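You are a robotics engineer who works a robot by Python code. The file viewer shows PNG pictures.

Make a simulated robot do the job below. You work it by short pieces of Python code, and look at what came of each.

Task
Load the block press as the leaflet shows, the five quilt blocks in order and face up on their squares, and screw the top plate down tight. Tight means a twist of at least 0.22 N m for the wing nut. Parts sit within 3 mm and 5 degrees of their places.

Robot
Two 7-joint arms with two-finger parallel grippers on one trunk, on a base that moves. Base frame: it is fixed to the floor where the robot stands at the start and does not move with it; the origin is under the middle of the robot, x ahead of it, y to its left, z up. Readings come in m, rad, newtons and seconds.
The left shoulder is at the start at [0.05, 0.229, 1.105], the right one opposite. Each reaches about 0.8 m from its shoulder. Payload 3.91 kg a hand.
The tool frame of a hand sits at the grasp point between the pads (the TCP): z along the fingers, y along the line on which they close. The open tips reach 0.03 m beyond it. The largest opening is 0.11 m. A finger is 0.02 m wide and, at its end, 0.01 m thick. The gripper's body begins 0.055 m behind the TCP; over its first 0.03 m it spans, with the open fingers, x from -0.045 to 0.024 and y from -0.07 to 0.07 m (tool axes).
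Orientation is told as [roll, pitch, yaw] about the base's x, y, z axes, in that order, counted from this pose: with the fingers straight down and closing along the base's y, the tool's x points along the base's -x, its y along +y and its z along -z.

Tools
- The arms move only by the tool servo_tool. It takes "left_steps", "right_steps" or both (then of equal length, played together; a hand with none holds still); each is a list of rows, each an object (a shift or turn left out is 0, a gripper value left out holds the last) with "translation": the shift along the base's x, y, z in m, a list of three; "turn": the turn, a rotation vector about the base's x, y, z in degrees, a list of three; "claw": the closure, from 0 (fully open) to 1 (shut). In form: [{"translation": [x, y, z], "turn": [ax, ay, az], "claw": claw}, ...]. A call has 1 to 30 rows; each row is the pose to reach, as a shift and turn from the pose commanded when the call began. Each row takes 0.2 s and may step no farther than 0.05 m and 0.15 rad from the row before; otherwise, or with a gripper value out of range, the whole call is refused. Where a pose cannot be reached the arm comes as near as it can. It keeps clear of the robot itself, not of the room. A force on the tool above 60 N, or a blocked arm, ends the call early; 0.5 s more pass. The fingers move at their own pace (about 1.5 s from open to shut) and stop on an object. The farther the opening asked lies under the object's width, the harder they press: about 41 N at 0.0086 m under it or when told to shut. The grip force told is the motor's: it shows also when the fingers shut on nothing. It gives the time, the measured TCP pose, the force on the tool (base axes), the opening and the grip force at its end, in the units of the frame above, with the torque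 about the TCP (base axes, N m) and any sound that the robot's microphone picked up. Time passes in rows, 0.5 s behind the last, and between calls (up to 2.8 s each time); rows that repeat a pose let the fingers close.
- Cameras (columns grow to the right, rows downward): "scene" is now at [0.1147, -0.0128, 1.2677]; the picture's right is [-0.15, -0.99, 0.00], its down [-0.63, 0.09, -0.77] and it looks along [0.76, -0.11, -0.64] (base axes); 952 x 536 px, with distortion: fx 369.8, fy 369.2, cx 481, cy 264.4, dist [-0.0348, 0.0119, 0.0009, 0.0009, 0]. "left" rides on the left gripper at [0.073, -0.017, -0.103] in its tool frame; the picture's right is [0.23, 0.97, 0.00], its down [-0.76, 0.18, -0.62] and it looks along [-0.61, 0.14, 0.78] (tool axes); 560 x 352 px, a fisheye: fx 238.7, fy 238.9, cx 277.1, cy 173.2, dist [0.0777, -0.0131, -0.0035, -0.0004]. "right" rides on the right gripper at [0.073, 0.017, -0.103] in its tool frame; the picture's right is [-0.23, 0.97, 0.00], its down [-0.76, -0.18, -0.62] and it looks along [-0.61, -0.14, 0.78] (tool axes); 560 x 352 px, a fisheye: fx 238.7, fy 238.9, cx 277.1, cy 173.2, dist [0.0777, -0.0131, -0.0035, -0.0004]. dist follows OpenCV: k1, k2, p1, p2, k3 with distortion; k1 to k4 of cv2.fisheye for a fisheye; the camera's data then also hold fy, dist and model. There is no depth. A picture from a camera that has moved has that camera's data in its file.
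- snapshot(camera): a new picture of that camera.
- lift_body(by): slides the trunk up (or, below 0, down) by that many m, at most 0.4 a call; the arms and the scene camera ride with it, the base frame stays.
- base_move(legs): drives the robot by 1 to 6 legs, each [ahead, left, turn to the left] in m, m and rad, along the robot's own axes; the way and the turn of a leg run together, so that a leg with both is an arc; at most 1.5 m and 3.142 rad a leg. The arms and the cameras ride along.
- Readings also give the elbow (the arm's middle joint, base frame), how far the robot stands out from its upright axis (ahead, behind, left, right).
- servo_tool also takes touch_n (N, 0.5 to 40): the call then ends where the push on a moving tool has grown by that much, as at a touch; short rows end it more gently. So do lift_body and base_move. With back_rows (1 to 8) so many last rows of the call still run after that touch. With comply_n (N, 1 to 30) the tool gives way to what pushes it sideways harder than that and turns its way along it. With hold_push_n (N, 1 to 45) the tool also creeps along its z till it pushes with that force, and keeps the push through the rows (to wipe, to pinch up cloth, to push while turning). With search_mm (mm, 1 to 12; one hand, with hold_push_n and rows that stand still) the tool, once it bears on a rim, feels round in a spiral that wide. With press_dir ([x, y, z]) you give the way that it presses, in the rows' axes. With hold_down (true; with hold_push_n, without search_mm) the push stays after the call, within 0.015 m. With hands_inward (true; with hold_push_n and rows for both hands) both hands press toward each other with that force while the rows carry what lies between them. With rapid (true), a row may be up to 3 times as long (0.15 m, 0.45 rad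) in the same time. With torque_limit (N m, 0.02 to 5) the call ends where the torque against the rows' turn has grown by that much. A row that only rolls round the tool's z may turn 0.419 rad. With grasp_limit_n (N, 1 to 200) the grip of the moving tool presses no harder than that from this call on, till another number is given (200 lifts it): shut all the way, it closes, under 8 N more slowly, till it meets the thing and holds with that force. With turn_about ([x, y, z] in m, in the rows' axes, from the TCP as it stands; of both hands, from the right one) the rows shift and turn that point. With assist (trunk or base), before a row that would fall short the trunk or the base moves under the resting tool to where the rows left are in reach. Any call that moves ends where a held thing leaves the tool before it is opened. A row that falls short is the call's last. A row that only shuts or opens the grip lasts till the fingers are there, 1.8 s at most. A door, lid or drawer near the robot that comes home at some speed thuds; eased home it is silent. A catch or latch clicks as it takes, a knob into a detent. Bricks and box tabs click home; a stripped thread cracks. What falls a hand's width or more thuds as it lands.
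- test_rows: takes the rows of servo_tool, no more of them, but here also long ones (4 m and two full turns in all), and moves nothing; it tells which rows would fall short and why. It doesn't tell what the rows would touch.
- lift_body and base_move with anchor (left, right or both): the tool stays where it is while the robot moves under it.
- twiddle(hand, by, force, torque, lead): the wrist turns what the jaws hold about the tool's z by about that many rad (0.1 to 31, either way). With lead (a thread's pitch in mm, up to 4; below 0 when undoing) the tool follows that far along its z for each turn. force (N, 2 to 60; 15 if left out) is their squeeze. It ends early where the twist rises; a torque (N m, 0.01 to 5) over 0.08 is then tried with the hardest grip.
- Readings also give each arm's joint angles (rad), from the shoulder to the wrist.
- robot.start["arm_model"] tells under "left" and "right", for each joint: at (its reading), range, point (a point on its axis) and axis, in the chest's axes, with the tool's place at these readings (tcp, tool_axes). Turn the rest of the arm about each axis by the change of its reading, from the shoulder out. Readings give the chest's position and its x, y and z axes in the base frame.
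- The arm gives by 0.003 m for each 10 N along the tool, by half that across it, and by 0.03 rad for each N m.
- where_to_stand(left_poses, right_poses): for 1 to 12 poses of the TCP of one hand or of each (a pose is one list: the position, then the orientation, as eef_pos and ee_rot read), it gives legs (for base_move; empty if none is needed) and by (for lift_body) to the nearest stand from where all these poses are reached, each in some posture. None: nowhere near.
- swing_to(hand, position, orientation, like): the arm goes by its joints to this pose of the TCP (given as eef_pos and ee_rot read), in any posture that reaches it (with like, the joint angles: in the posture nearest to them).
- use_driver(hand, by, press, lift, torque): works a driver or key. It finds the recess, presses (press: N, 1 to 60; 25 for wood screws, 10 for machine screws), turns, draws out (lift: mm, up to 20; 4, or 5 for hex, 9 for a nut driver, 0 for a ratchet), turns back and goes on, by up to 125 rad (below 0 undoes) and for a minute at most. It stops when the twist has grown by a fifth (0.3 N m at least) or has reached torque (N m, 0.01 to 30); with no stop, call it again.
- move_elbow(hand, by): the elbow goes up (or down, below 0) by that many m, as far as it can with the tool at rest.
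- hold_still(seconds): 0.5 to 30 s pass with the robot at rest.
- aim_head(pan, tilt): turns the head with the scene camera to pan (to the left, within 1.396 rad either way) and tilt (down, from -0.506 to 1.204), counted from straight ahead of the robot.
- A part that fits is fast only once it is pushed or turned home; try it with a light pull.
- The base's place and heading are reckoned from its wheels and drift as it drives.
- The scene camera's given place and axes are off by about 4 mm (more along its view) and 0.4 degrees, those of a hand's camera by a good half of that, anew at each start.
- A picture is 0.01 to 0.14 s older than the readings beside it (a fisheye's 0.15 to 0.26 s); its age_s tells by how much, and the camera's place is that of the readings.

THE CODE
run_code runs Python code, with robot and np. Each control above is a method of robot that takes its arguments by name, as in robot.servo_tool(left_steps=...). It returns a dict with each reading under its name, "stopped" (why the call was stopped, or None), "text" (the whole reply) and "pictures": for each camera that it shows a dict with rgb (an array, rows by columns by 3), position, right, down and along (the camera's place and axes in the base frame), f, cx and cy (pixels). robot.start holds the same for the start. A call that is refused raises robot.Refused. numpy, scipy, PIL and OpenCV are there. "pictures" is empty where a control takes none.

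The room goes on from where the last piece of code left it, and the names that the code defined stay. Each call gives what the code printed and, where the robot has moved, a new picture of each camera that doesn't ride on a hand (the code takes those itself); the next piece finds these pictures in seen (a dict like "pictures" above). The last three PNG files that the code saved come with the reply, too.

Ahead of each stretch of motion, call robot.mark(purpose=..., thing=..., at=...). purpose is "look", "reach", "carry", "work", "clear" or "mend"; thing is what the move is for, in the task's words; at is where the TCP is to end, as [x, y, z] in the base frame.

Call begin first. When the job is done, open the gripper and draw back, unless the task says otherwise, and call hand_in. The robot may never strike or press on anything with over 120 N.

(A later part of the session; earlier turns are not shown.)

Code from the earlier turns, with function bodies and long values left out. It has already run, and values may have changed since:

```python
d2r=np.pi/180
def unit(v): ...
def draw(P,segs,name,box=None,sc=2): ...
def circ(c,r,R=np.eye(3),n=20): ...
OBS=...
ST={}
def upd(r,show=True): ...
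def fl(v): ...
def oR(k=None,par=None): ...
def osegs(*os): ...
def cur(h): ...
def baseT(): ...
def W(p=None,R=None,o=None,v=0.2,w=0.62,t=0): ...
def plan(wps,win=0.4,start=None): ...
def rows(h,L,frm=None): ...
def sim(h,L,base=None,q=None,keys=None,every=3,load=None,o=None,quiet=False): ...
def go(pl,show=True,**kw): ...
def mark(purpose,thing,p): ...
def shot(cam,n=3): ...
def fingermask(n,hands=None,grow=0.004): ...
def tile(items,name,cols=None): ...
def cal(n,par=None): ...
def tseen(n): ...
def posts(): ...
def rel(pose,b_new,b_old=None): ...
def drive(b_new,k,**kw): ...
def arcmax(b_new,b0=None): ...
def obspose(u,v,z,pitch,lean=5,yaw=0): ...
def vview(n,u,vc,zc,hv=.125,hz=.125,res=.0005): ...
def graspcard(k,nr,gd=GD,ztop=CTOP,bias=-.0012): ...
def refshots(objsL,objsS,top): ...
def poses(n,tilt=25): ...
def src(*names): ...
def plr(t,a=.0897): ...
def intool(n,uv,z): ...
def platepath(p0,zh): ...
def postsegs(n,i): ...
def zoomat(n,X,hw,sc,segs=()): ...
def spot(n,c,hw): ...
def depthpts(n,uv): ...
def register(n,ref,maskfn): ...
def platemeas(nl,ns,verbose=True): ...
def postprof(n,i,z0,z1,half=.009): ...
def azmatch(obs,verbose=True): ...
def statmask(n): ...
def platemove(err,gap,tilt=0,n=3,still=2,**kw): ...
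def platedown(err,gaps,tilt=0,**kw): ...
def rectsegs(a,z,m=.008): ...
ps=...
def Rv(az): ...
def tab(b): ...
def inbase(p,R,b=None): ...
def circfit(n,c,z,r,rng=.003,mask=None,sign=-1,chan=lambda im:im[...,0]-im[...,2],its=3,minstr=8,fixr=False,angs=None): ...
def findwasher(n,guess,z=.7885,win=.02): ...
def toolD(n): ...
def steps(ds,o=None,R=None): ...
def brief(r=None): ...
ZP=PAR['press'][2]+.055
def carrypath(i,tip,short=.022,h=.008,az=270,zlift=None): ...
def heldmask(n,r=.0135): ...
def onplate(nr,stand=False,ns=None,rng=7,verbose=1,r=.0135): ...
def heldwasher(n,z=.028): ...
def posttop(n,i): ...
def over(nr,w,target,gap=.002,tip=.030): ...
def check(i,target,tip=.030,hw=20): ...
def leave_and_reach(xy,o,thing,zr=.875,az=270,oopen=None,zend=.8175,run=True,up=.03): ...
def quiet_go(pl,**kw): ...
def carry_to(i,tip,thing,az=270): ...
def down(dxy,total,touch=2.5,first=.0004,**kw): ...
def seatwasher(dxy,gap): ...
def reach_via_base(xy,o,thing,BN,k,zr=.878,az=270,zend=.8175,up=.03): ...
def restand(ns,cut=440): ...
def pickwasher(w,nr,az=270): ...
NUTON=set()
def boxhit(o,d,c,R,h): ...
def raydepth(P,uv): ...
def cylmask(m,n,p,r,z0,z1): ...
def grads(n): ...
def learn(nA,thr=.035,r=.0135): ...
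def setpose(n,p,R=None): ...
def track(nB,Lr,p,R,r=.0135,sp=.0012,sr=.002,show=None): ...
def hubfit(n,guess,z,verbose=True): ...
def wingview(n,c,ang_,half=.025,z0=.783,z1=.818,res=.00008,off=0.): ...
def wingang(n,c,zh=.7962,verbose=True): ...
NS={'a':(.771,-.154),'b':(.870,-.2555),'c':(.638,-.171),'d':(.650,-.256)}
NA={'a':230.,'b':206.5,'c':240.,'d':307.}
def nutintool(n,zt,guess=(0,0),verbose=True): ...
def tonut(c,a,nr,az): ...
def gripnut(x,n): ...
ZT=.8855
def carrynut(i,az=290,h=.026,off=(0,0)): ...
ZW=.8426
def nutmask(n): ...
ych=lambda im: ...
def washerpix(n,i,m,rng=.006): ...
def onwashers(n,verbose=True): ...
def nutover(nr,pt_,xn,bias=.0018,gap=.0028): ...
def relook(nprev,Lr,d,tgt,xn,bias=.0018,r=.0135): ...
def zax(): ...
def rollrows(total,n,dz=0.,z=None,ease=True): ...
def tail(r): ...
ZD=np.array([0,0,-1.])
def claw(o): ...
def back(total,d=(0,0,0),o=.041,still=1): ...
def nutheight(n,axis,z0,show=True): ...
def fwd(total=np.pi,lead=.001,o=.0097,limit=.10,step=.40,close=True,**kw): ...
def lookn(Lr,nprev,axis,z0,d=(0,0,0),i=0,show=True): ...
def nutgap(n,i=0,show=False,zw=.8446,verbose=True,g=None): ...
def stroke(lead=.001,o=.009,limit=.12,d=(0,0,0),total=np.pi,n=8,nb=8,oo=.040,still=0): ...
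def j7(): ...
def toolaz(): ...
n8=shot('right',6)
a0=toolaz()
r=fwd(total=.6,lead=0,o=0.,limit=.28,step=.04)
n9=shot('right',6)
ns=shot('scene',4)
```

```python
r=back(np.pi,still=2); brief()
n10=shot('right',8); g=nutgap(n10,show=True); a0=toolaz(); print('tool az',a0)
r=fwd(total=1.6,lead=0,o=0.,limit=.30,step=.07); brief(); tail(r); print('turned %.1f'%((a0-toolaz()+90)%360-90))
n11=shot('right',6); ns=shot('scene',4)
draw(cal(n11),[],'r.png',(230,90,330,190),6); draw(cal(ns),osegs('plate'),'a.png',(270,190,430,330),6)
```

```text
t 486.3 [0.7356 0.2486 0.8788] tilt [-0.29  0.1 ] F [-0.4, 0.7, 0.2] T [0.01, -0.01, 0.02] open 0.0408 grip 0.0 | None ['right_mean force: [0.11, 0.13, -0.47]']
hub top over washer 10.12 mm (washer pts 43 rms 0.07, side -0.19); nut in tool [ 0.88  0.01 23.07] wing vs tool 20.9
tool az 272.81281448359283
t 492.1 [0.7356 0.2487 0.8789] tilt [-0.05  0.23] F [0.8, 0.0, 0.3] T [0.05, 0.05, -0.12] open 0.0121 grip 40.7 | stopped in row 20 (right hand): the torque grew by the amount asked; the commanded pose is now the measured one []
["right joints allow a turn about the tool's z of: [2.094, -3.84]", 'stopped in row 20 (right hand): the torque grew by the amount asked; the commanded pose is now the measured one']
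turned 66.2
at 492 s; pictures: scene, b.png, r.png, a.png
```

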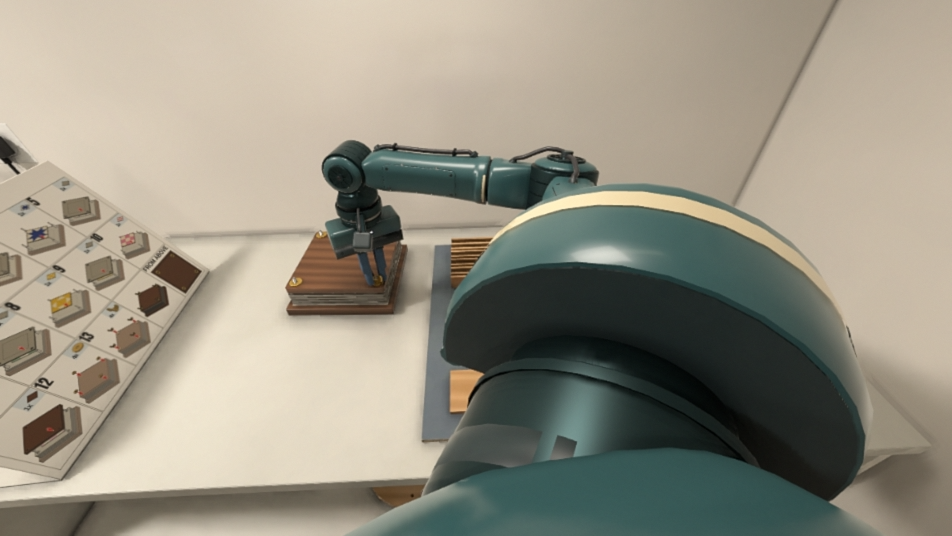

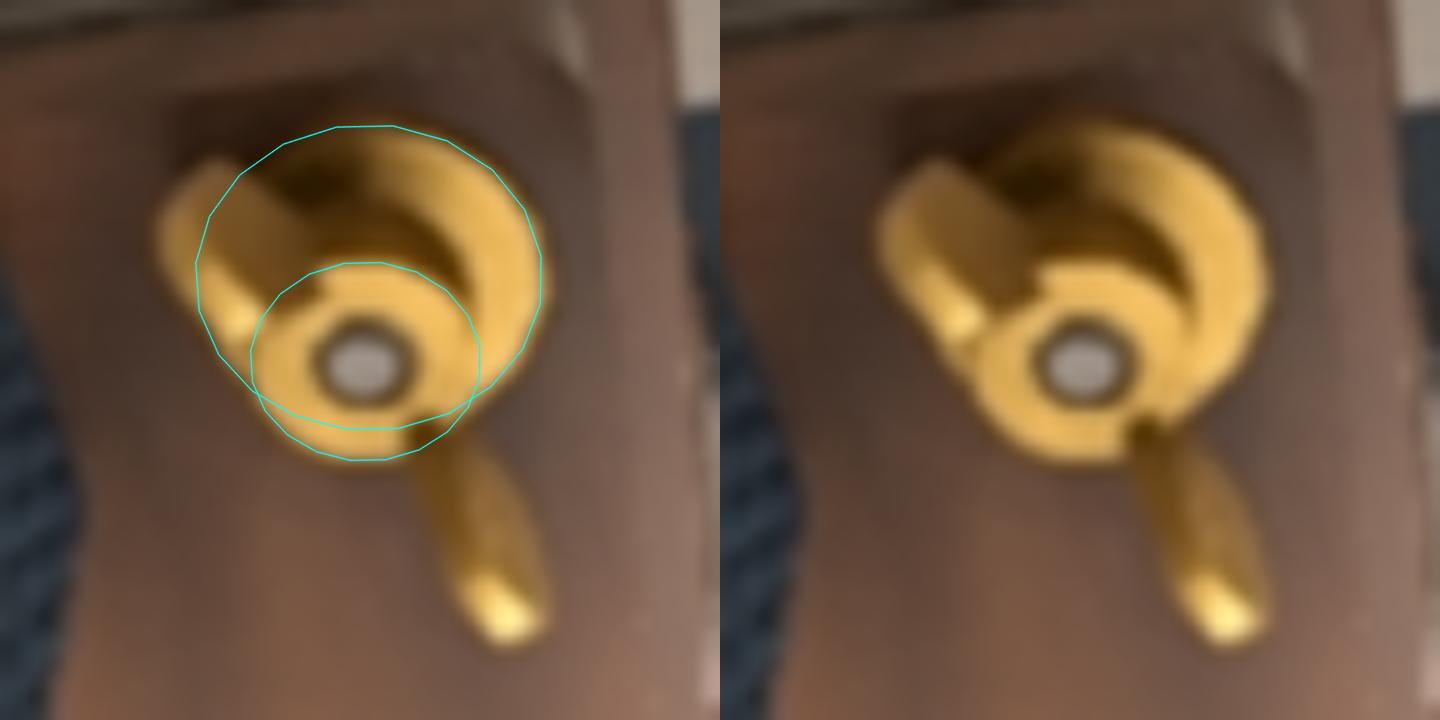

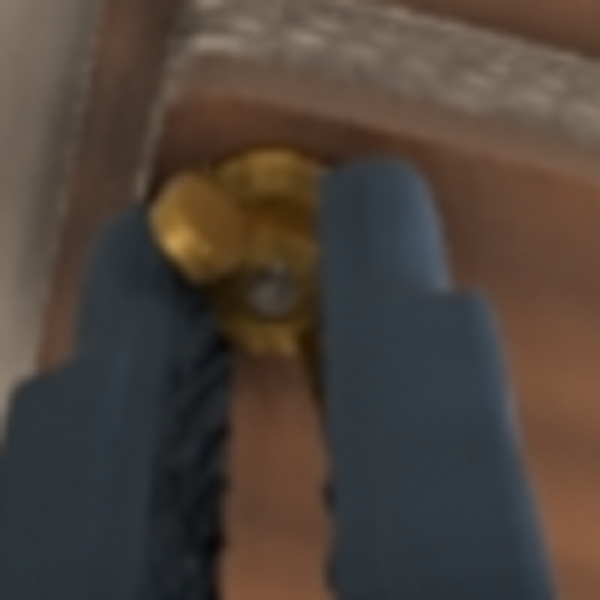

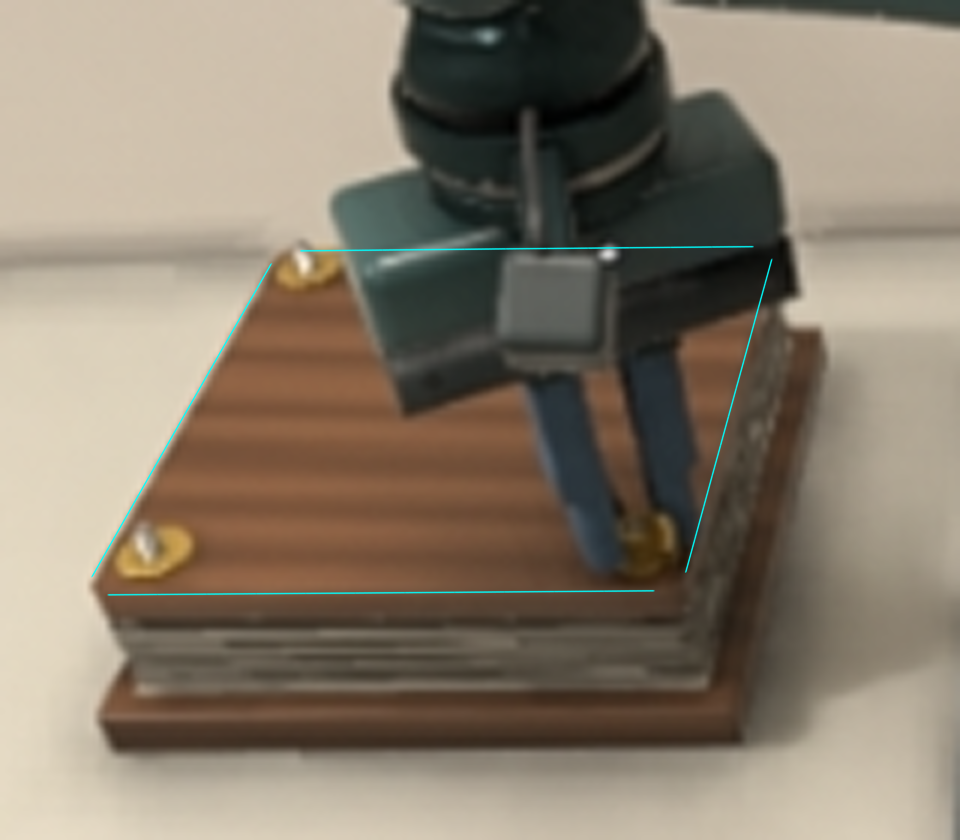

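```python
def nip(total,step=.035,limit=.55,still=2):
    n=int(np.ceil(total/step)); rws=[{'turn':fl(ZD*np.degrees(total)*k/n)} for k in range(1,n+1)]; rws+=[rws[-1]]*still
    a0=toolaz(); r=upd(robot.servo_tool(right_steps=rws,torque_limit=limit),False); brief(); print('turned %.1f'%((a0-toolaz()+90)%360-90)); return r
r=nip(.17); print(r['text'].split('\n')[9:20])
n12=shot('right',6); tile([(cal(n11),[],(230,90,330,190),6),(cal(n12),[],(230,90,330,190),6)],'b.png')
```

```text
t 493.9 [0.7354 0.2487 0.8789] tilt [0.13 0.16] F [0.6, -0.1, 0.7] T [0.0, 0.0, 0.16] open 0.0121 grip 40.8 | None ['right_mean force: [0.16, 0.14, 0.17]']
turned 8.6
['left_elbow: [-0.1635, 0.4972, 1.1541]', 'right_eef_pos: [0.7624, 0.1685, 0.8789]', 'right_ee_rot: [0.002, -0.003, 0.205]', 'right_wrist_force: [0.6, -0.1, 0.7]', 'right_mean force: [0.16, 0.14, 0.17]', 'right_wrist_torque: [0.0, 0.0, 0.16]', 'right_opening: 0.0121', 'right_grasp_force: 40.8', 'right_joint angles: [0.848, 1.183, -0.848, 1.585, 1.318, -1.609, 1.061]', 'right_elbow: [0.6568, -0.1112, 1.0588]', "right joints allow a turn about the tool's z of: [1.92, -4.014]"]
at 494 s; pictures: scene, b.png
```

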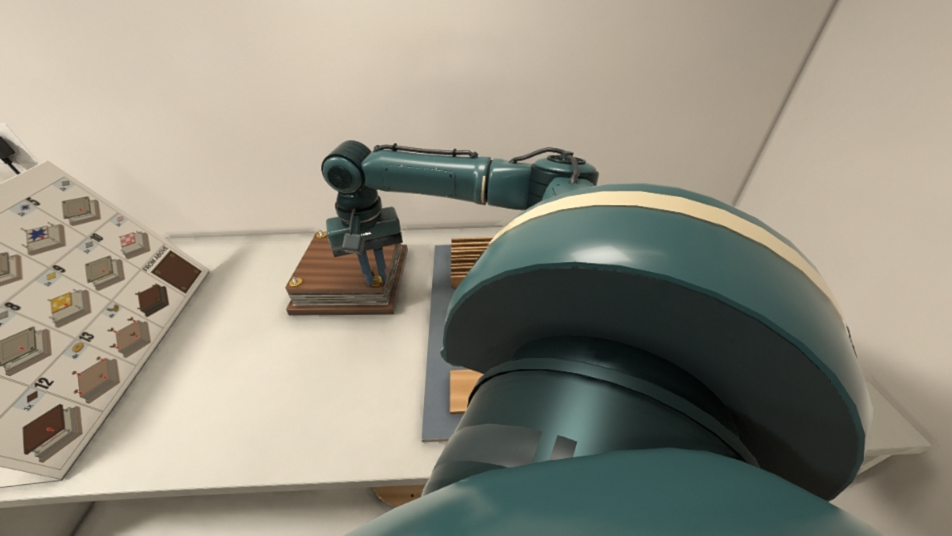

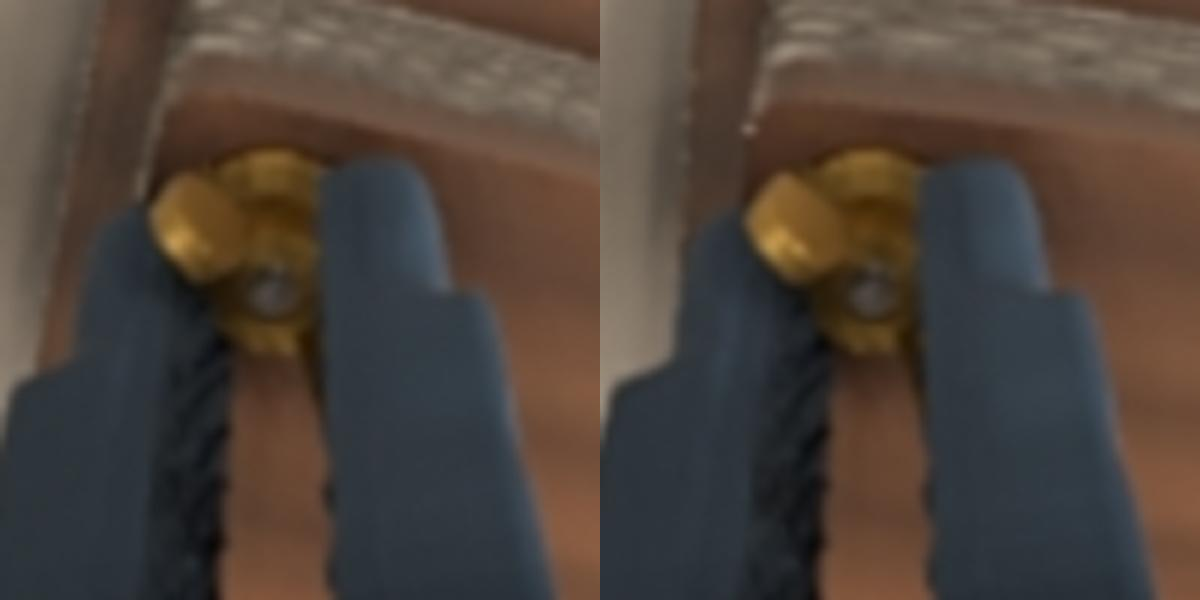

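```python
for k in range(4):
    r=upd(robot.hold_still(seconds=.5),False); print(ST['clock'],ST['right_wrist_torque'],ST['left_wrist_torque'],ST['right_joint angles'][6],ST['right_ee_rot'])
```

```text
494.4 [0.02, 0.02, 0.08] [0.0, 0.01, -0.01] 1.065 [0.002, -0.001, 0.201]
494.9 [0.03, 0.0, 0.1] [0.01, -0.01, -0.01] 1.065 [0.002, -0.001, 0.201]
495.4 [0.01, -0.02, 0.09] [0.02, -0.01, 0.0] 1.065 [0.002, -0.001, 0.201]
495.9 [0.0, -0.07, 0.12] [0.0, 0.0, 0.01] 1.065 [0.002, -0.001, 0.201]
at 496 s; pictures: scene
```

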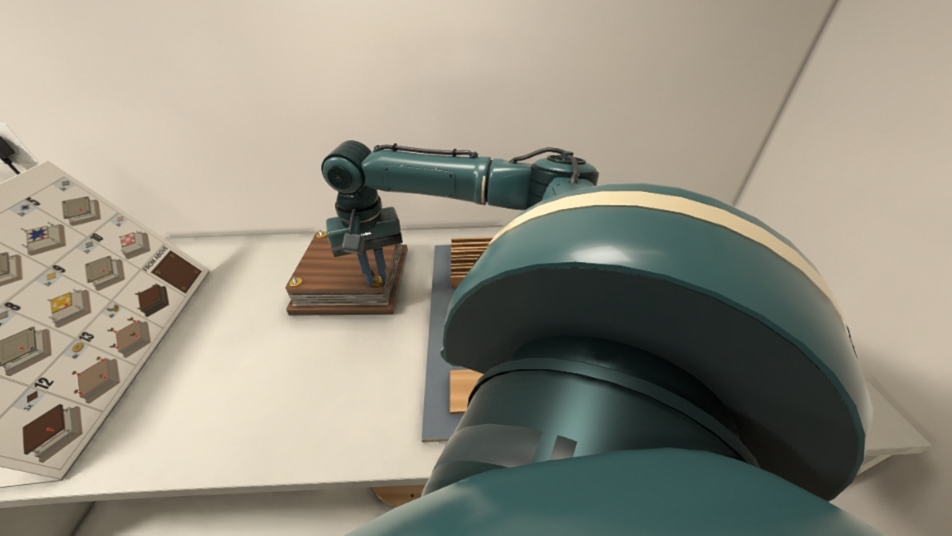

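```python
r=nip(.6,step=.03,limit=.25,still=0); tail(r)
n13=shot('right',6); ns=shot('scene',4); tile([(cal(n12),[],(230,90,330,190),6),(cal(n13),[],(230,90,330,190),6)],'b.png'); draw(cal(ns),osegs('plate'),'a.png',(270,190,430,330),6)
```

```text
t 498.6 [0.7354 0.2487 0.8789] tilt [-0.02  0.11] F [0.3, -0.7, 1.0] T [-0.01, -0.02, -0.1] open 0.0121 grip 40.8 | stopped in row 8 (right hand): the torque grew by the amount asked; the commanded pose is now the measured one []
turned 9.9
["right joints allow a turn about the tool's z of: [1.745, -4.189]", 'stopped in row 8 (right hand): the torque grew by the amount asked; the commanded pose is now the measured one']
at 499 s; pictures: scene, b.png, a.png
```

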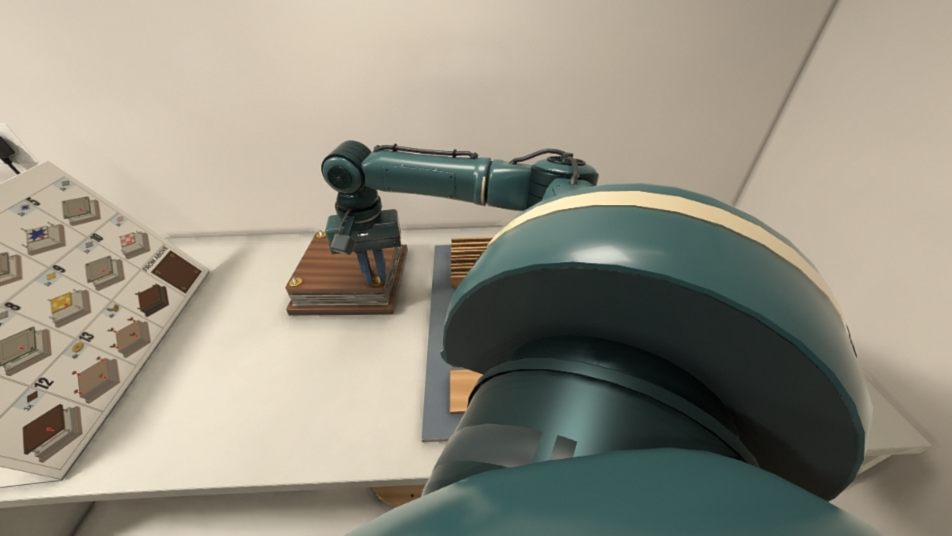

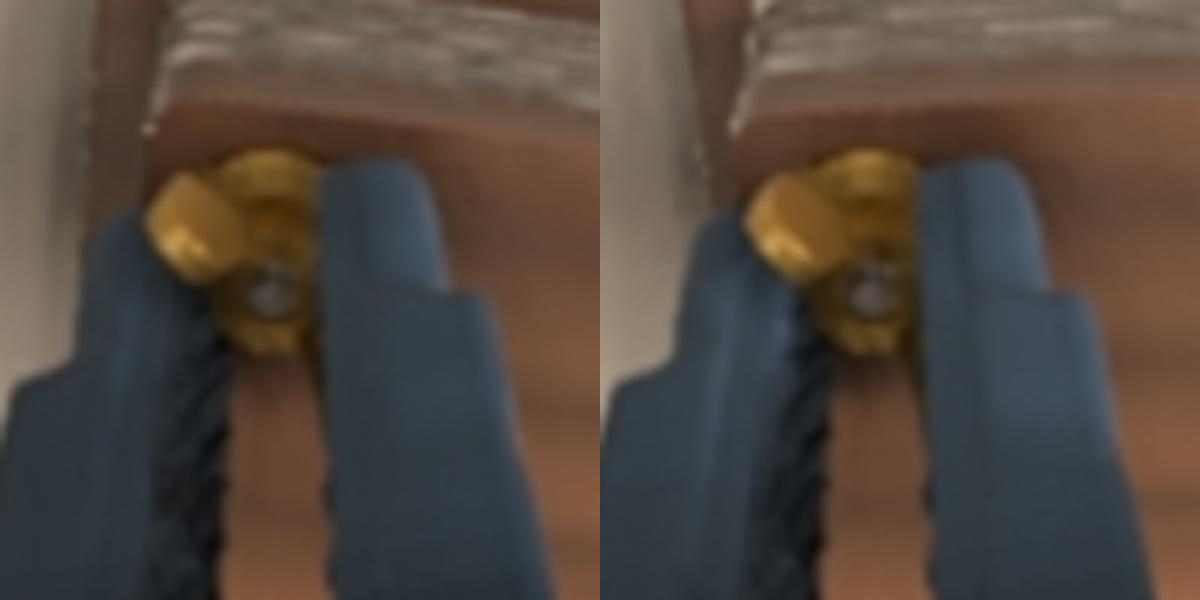

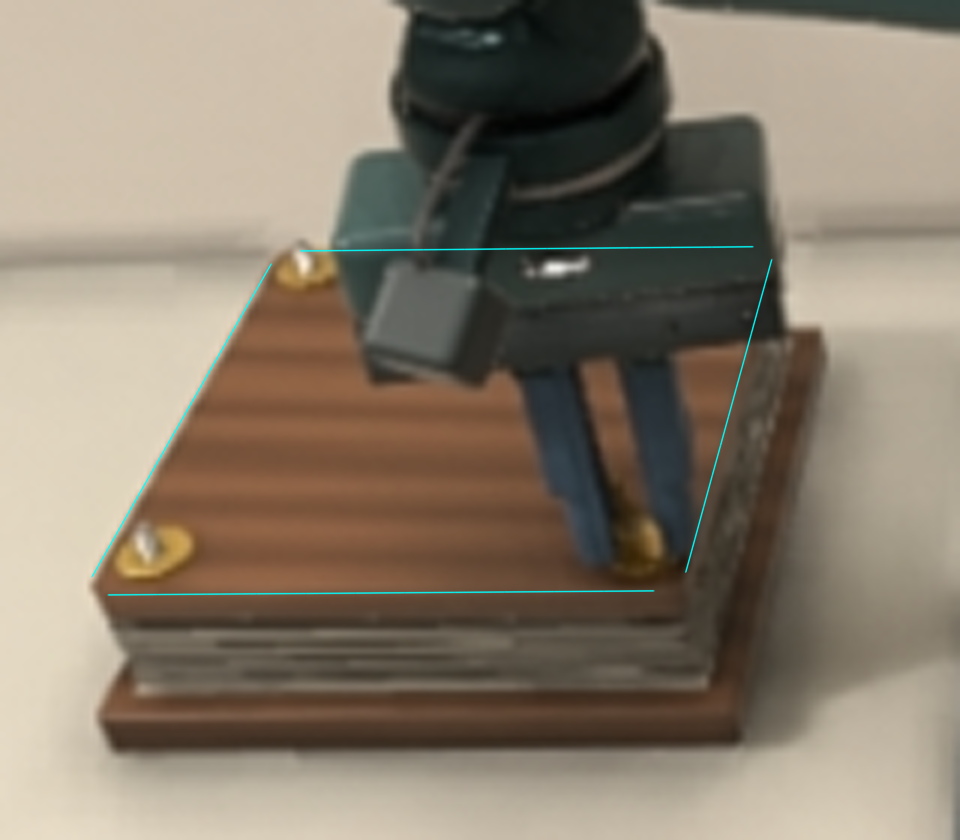

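```python
NUTON.add(0)
def setnut(i): OBS['nut%d'%i]=(np.r_[posts()[i][:2],.854],np.eye(3),np.array([.017,.017,.011]))
r=leave_and_reach(NS['a'],.028,('wing nut','wing nut'),az=NA['a'],oopen=.028,up=.034); setnut(0)
nr=shot('right',4); fingermask(nr); ca=hubfit(nr,NS['a'],.7957); aa=wingang(nr,ca)
draw(cal(nr),circ([*ca,.7957],.0068),'a.png',None,2)
```

```text
right 15 rows; margin 0.33 dmax 0.456 {'leaf': (0.365, 0), 'wall': (0.164, 13), 'rwall': (0.302, 13), 'table': (0.058, 13), 'press': (0.013, 0), 'post0': (0.008, 0), 'post1': (0.121, 0), 'post2': (0.186, 0), 'post3': (0.132, 0), 'rails': (0.061, 8)}
t 502.4 [ 0.7726 -0.1528  0.876 ] tilt [0.08 0.01] F [0.9, 0.3, -0.7] T [0.0, 0.0, 0.0] open 0.0281 grip 0.0 | None []
q [0.857, 2.161, -1.613, 1.641, 1.988, -0.927, -0.468] psi 48
R249 hole [ 0.7701 -0.1515] r 0.0029 hub [ 0.77   -0.1517] r 0.0069 n 48 rms 0.06
R249 wing heading 51.0
at 502 s; pictures: scene, a.png
```

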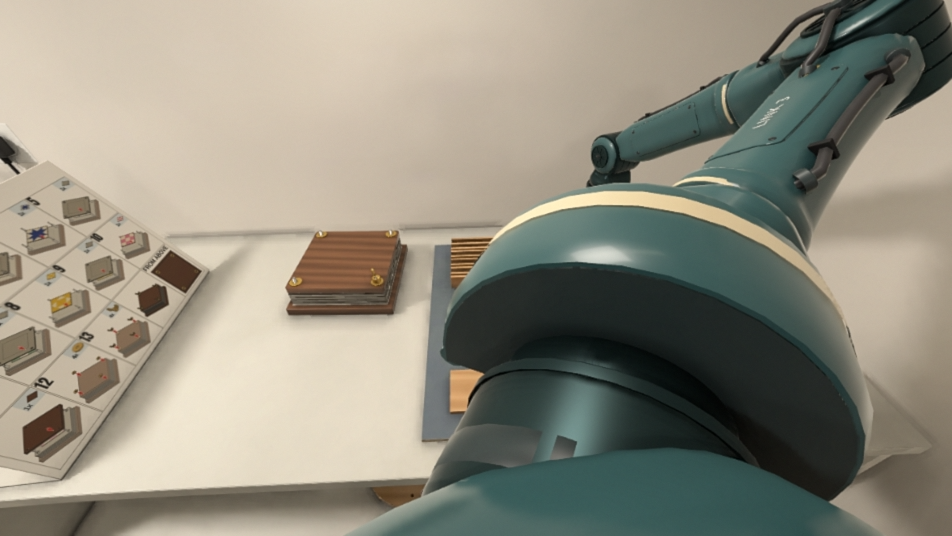

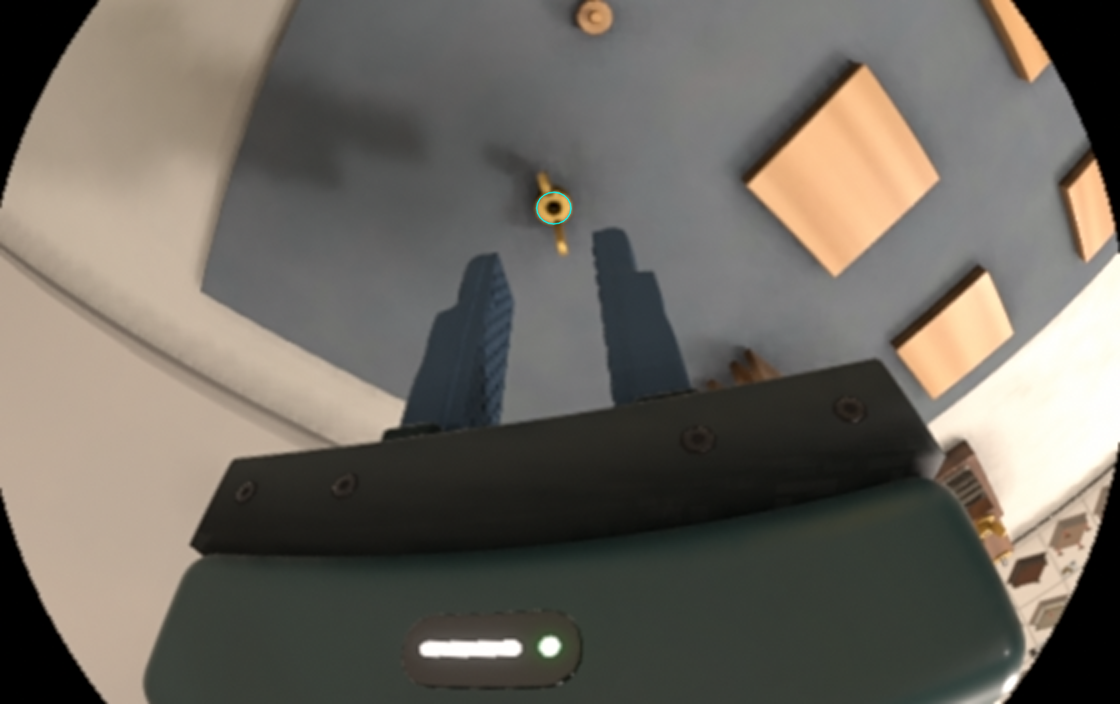

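```python
HT=.0088
def tonut(c,a,nr,az):
    az=az+((a/d2r-az+90)%180-90); g=np.r_[c,.7875+.030]-toolD(nr)*[1,1,0]+[0,0,.0007]
    pl=plan({'right':[W(g+[0,0,.03],Rv(az),v=.12),W(g+[0,0,.004],v=.08),W(t=.3)]},win=.3); sim('right',pl['right'],quiet=True)
    tx=robot.test_rows(right_steps=rows('right',pl['right']))['text']
    if 'every row' not in tx: print(tx); return
    mark('reach','wing nut',g); r=quiet_go(pl); brief(); n=shot('right',4)
    x,cw=nutintool(n,.030-HT+.0052); d=(tseen(n)[1]@[x[0],x[1],0])[:2]; print('offset',d.round(4))
    if r['stopped'] or np.abs(d).max()>.005: return
    r=quiet_go({'right':steps([(*d,-z) for z in (.0012,.0028,.004,.005,.006,.007,.008)])},touch_n=2.5); brief()
    n=shot('right',6); x,cw=nutintool(n,.030-HT); a2=wingang(n,cw,cw[2]); Rt=tseen(n)[1]; print('tool heading %.1f'%(np.arctan2(Rt[1,0],Rt[0,0])/d2r%180))
    draw(cal(n),circ(cw,.0068)+circ(cw,.003,n=12),'b.png',(220,80,340,190),5); return x,n,r
def gripnut(x,n):
    d=tseen(n)[1]@[x[0],x[1],0]; d[2]=.0003; L=steps([d,d]) if np.hypot(*d[:2])>.0004 else []
    r=quiet_go({'right':L+steps([d],o=0.)},grasp_limit_n=30); brief()
    n=shot('right',8); draw(cal(n),[],'r.png',(220,80,340,190),5); return .0115<ST['right_opening']<.0145
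x,n,r=tonut(ca,aa,nr,NA['a'])
if r['stopped'] and np.abs(x[:2]).max()<.003: print(gripnut(x,n))
```

```text
right 6 rows; margin 0.42 dmax 0.457 {'leaf': (0.657, 0), 'wall': (0.163, 0), 'rwall': (0.297, 0), 'table': (0.006, 5), 'press': (0.332, 3), 'post0': (0.35, 4), 'post1': (0.5, 5), 'post2': (0.513, 5), 'post3': (0.369, 5), 'rails': (0.112, 5), 'nut0': (0.337, 3)}
t 503.7 [ 0.7699 -0.1535  0.8215] tilt [-0.01  0.08] F [0.7, 0.1, -0.2] T [0.0, 0.0, 0.0] open 0.0281 grip 0.0 | None []
nut in tool [-1.22 -0.42 26.4 ] r 3.10 hub (array([-1.14, -0.54]), np.float64(6.96), 45)
offset [0.0011 0.0007]
t 505.3 [ 0.7711 -0.1521  0.819 ] tilt [0.04 0.04] F [0.1, 0.2, -0.2] T [-0.02, -0.01, -0.03] open 0.0281 grip 0.1 | stopped in row 6 (right hand): the force on the tool changed by as much as was asked; the commanded pose now lies on the row's line, as far along as the tool got []
nut in tool [ 1.3   0.04 21.2 ] r 3.12 hub (array([ 1.41, -0.04]), np.float64(6.89), 46)
R251 wing heading 49.8
tool heading 50.8
t 507.1 [ 0.7703 -0.1535  0.8176] tilt [0.07 0.09] F [-0.5, 0.3, 0.3] T [0.01, 0.02, 0.02] open 0.0127 grip 24.9 | None ['right_mean force: [0.06, 0.05, -0.1]']
True
at 507 s; pictures: scene, b.png, r.png
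```

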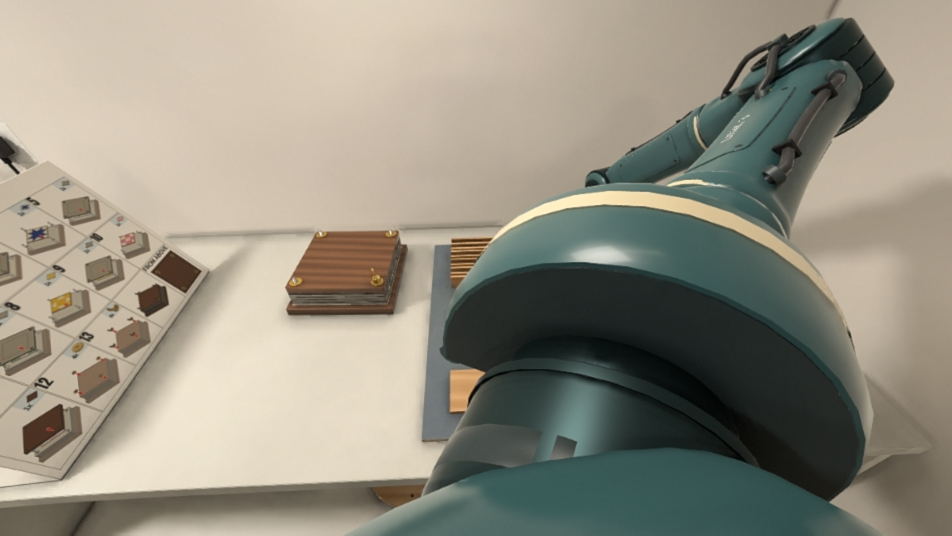

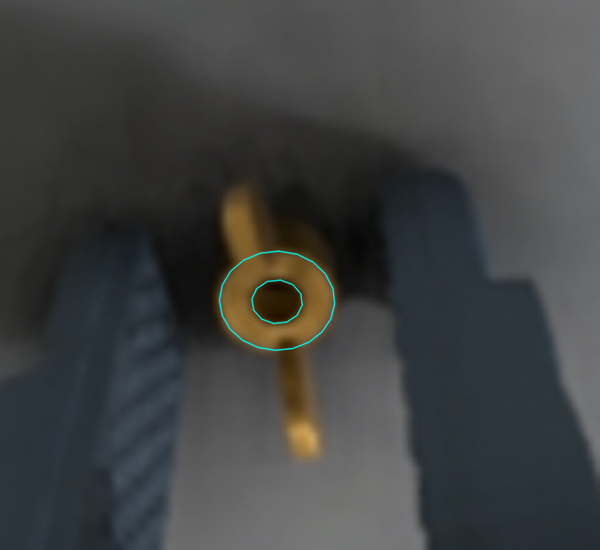

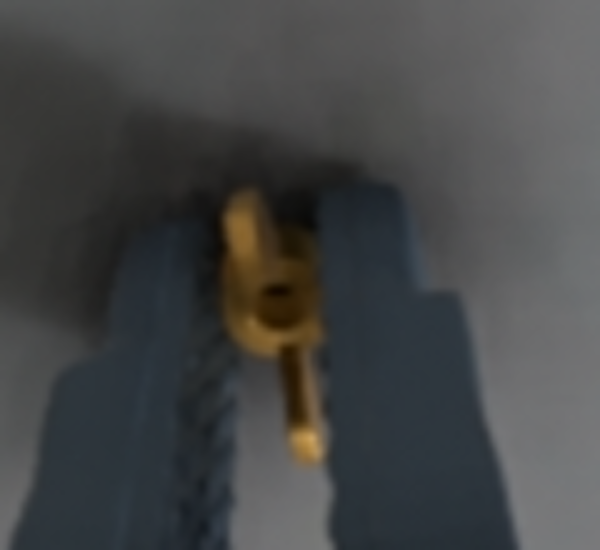

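```python
b=baseT(); SB=(.134,.224,b[2],b[3])
p,R=cur('right'); e,Rn=rel((np.r_[posts()[2][:2],ZT+.026],Rv(290)),SB); dv=unit((e-p)[:2])
pl=plan({'right':[W(p+[0,0,.028],v=.1),W(np.r_[p[:2]+dv*.025,.885],v=.18),W(np.r_[p[:2]+.5*(e-p)[:2],.915],Rv(265),v=.22),W(e,Rn,v=.22)]})
sim('right',pl['right'],quiet=True); tx=robot.test_rows(right_steps=rows('right',pl['right'][:30]))['text']; print(tx,arcmax(SB))
if 'every row' in tx:
    mark('carry','wing nut',np.r_[posts()[2][:2],ZT-.004]); r=go(pl,show=False); brief()
    if not r['stopped']:
        r=drive(SB,15); r=upd(robot.hold_still(seconds=.5),False)
        ns=shot('scene',4); nr=shot('right',8); restand(ns,cut=455)
        draw(cal(nr),osegs('plate','rim')+ps,'r.png',None,2)
```

```text
right 15 rows; margin 0.34 dmax 0.584 {'leaf': (0.406, 14), 'wall': (0.039, 14), 'rwall': (0.305, 2), 'table': (0.006, 0), 'press': (0.04, 14), 'post0': (0.134, 12), 'post1': (0.204, 14), 'post2': (0.144, 14), 'post3': (0.029, 14), 'rails': (0.054, 6), 'nut0': (0.116, 12)}
every row is in reach 0.13436444776133022
t 510.6 [0.8921 0.2338 0.9138] tilt [-0.07 -0.15] F [0.2, 0.2, 0.5] T [0.0, 0.01, -0.02] open 0.0127 grip 24.8 | None []
leg [ 0.1387  0.0761 -0.0017]
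t 512.3 stopped: None base [0.1613, 0.2037, 0.962] chest z 1.1406
  left [0.1938 0.6956 1.0001] [   0.4   22.1 -125.1] F [-0.5, 0.7, 0.9] T [0.03, 0.01, 0.03] open 0.0 grip 31.6 
     q [1.656, 1.164, -1.536, 2.234, -1.808, 1.45, 1.079] psi 91
  right [0.9305 0.2892 0.9133] [  0.1   0.2 103.5] F [0.0, 0.7, -0.3] T [0.0, 0.02, 0.03] open 0.0127 grip 24.4 
     q [1.223, 0.965, -0.932, 0.726, 1.178, -1.653, -1.164] psi 113
  >> stops so far: 2
base T [0.1318 0.2193 1.0703 1.1406]
st15 [-0.0004 -0.0017 -0.0054] +- [0.0013 0.0024 0.0033]
e_S253 [ 0.      0.     -0.0001  0.0002  0.0007 -0.    ] +- [0.0007 0.0007 0.0007 0.0014]
{}
[0.1344 0.2211 1.0702 1.1406]
at 513 s; pictures: scene, r.png
```

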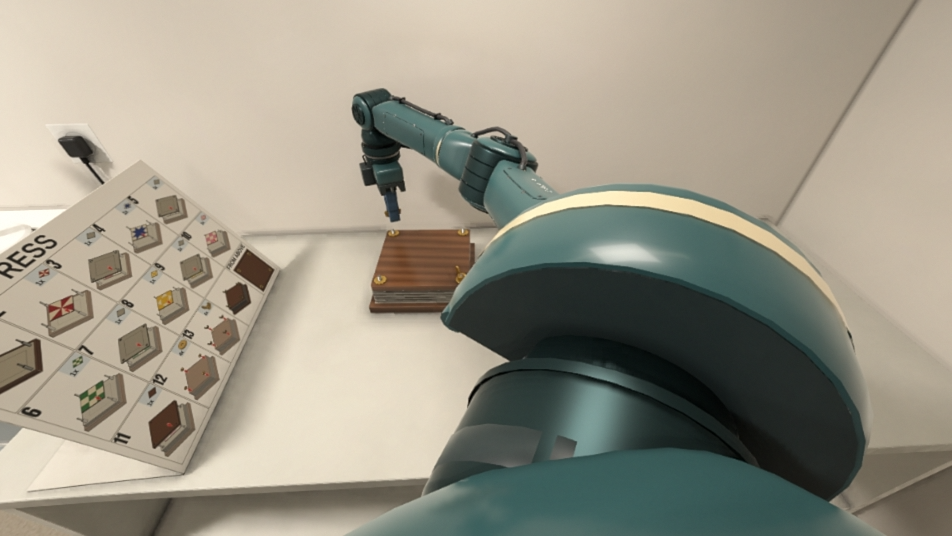

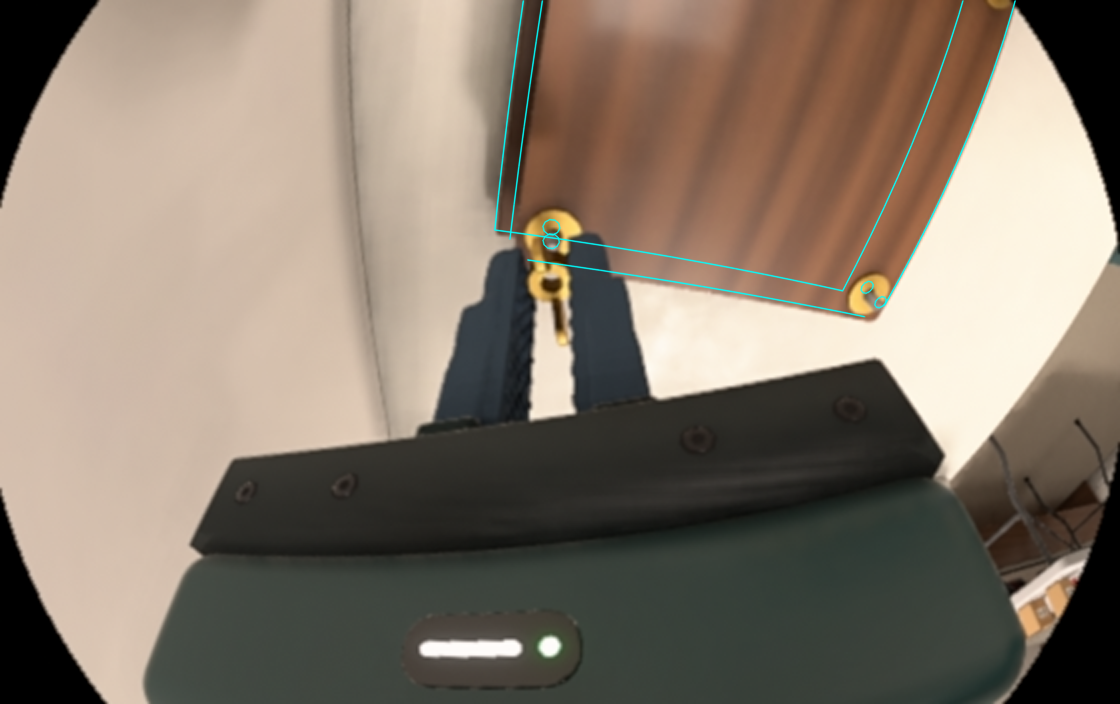

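```python
onwashers(nr)
pt2=posttop(nr,2); xn,cn=nutintool(nr,.0303-HT)
pt,Rt=tseen(nr); nb=pt+Rt@[xn[0],xn[1],.0303]; print('nut bottom',nb.round(4),'to post (mm)',((np.r_[pt2,ZP]-nb)*1000).round(2),cur('right')[0])
tile([zoomat(nr,posts()[2]+[0,0,.049],20,14,circ(np.r_[pt2,ZP],.0022,n=12)+circ(np.r_[posts()[2][:2],ZW],.011)),zoomat(nr,cn,20,14,circ(cn,.0068)+circ(nb,.0068))],'b.png')
```

```text
washers {1: (np.float64(11.13), 43)} res [-0.01 -0.05] D [ 1.  -0.2 -2.2] tilt [ 0.01 -0.27]
post top [-0.05  0.14] (np.float64(0.0014301783097845967), 48, np.float64(0.10910037849802849))
nut in tool [-0.04 -0.01 21.5 ] r 3.09 hub (array([ 0.98, -0.46]), np.float64(6.23), 48)
nut bottom [0.8928 0.3886 0.8807] to post (mm) [ -0.71   6.22 -27.98] [0.8918 0.3889 0.9132]
at 513 s; pictures: b.png
```

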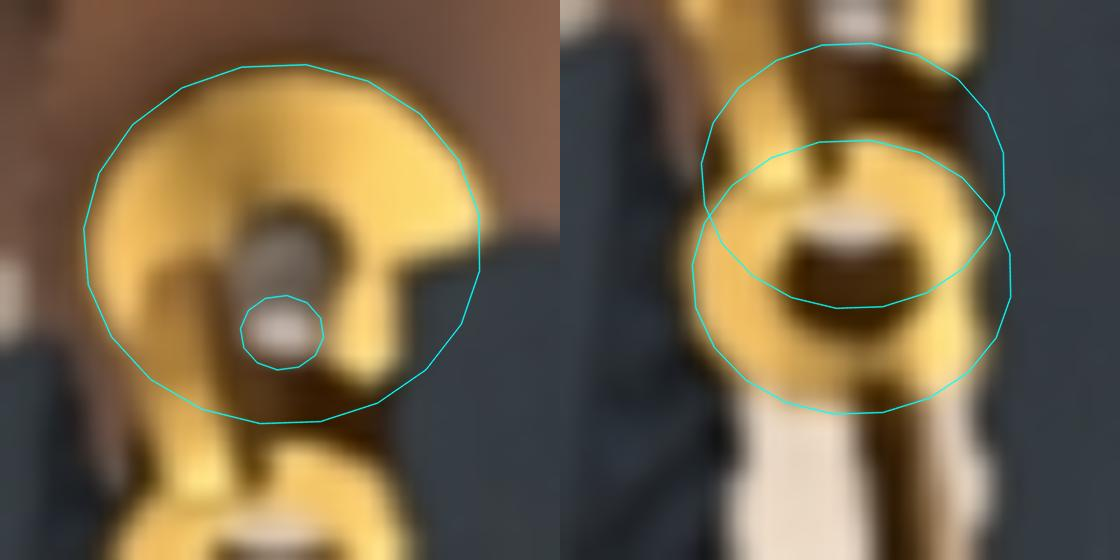

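```python
n,e,tgt2,Lr=nutover(nr,pt2+[0,.0002],xn,bias=.0012)
```

```text
asked [ -0.64   5.83 -23.98]
t 514.0 [0.8929 0.3954 0.8891] tilt [-0.16 -0.24] F [0.4, 0.1, 0.3] T [0.04, 0.01, -0.02] open 0.0127 grip 24.9 | None []
 track 612 of 758 med 0.11 vs commanded (mm) [0.04 1.18 0.83] rot [0.3 0.4 0.3]
nut - post (mm) [0.03 1.19 3.63]
at 514 s; pictures: scene, r.png, b.png
```

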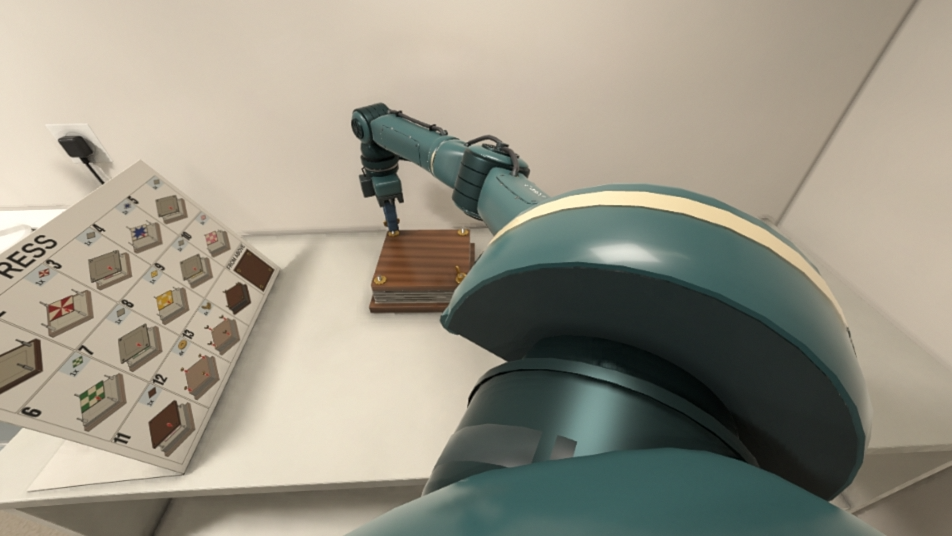

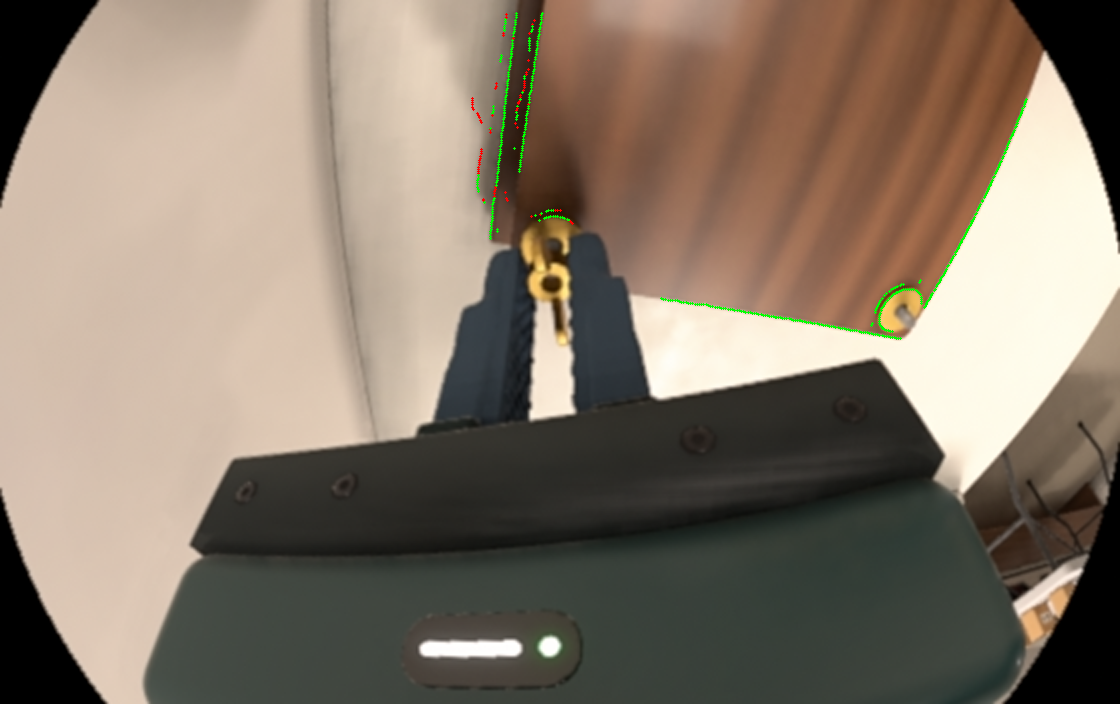

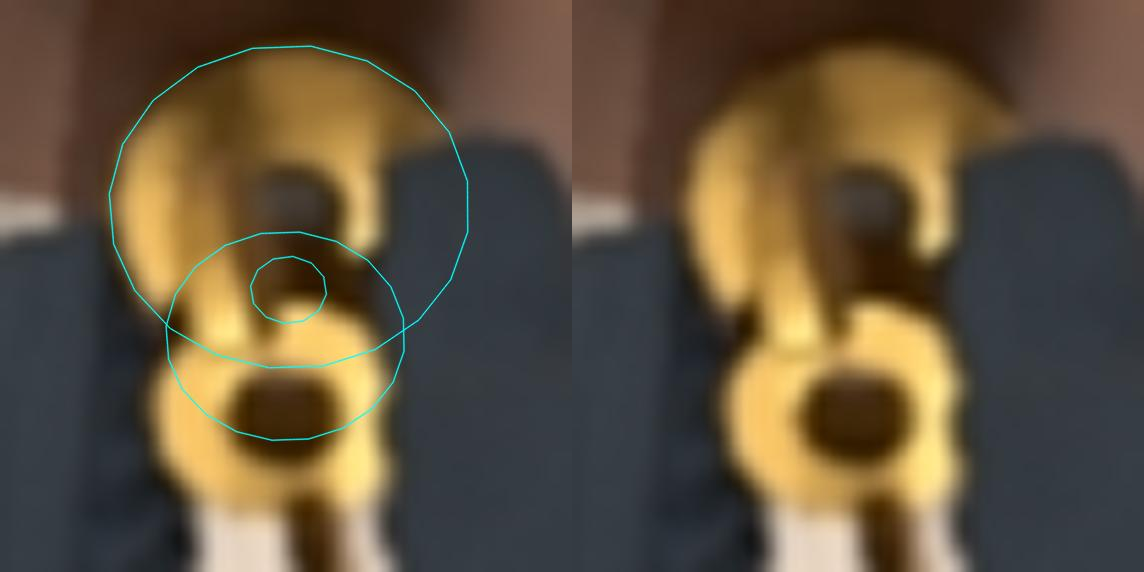

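```python
dz=down(-e[:2],.0105,touch=4)
n2,e2=relook(n,Lr,np.r_[-e[:2],-dz],tgt2,xn,bias=.0012)
```

```text
went [ 0.6 -2.4 -3.9]
t 515.7 [0.8935 0.393  0.8852] tilt [-0.05 -0.2 ] F [-0.8, 0.5, 0.2] T [-0.03, 0.01, 0.01] open 0.0127 grip 24.1 | stopped in row 6 (right hand): the force on the tool changed by as much as was asked; the commanded pose now lies on the row's line, as far along as the tool got []
 track 584 of 758 med 0.11 vs commanded (mm) [ 0.22 -1.25  0.23] rot [-0.5  0.3 -0.4]
nut - post (mm) [ 0.2  -1.26 -0.05]
at 516 s; pictures: scene, b.png
```

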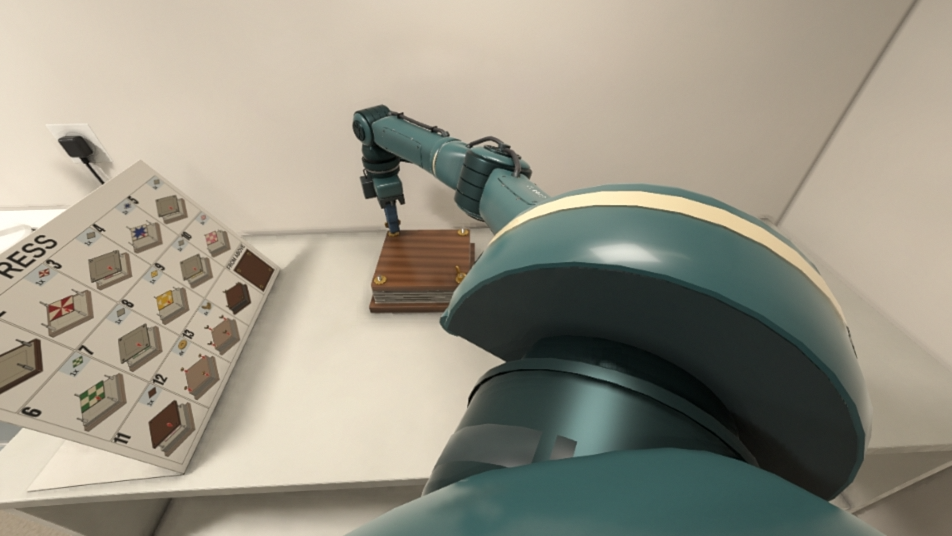

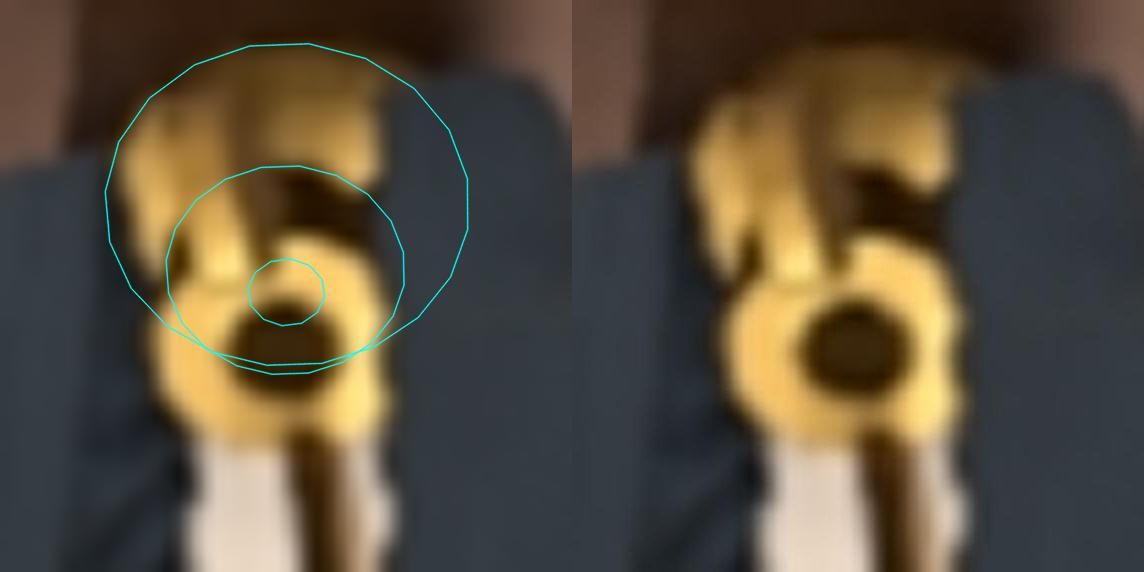

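```python
dxy=np.array([-.0002,.0010]); dz=down(dxy,.007,touch=5,first=0.)
n3,e3=relook(n2,Lr,np.r_[dxy,-dz],tgt2,xn,bias=.0012)
```

```text
went [-0.2  0.1  0. ]
t 517.2 [0.8933 0.3931 0.8852] tilt [-0.05 -0.2 ] F [-0.2, -0.1, 0.0] T [0.0, -0.01, -0.02] open 0.0127 grip 24.7 | stopped in row 5 (right hand): the force on the tool changed by as much as was asked; the commanded pose now lies on the row's line, as far along as the tool got []
 track 580 of 758 med 0.11 vs commanded (mm) [ 0.44 -0.94 -0.09] rot [-0.5 -0.1 -0.1]
nut - post (mm) [ 0.45 -1.21 -0.13]
at 517 s; pictures: scene, b.png
```

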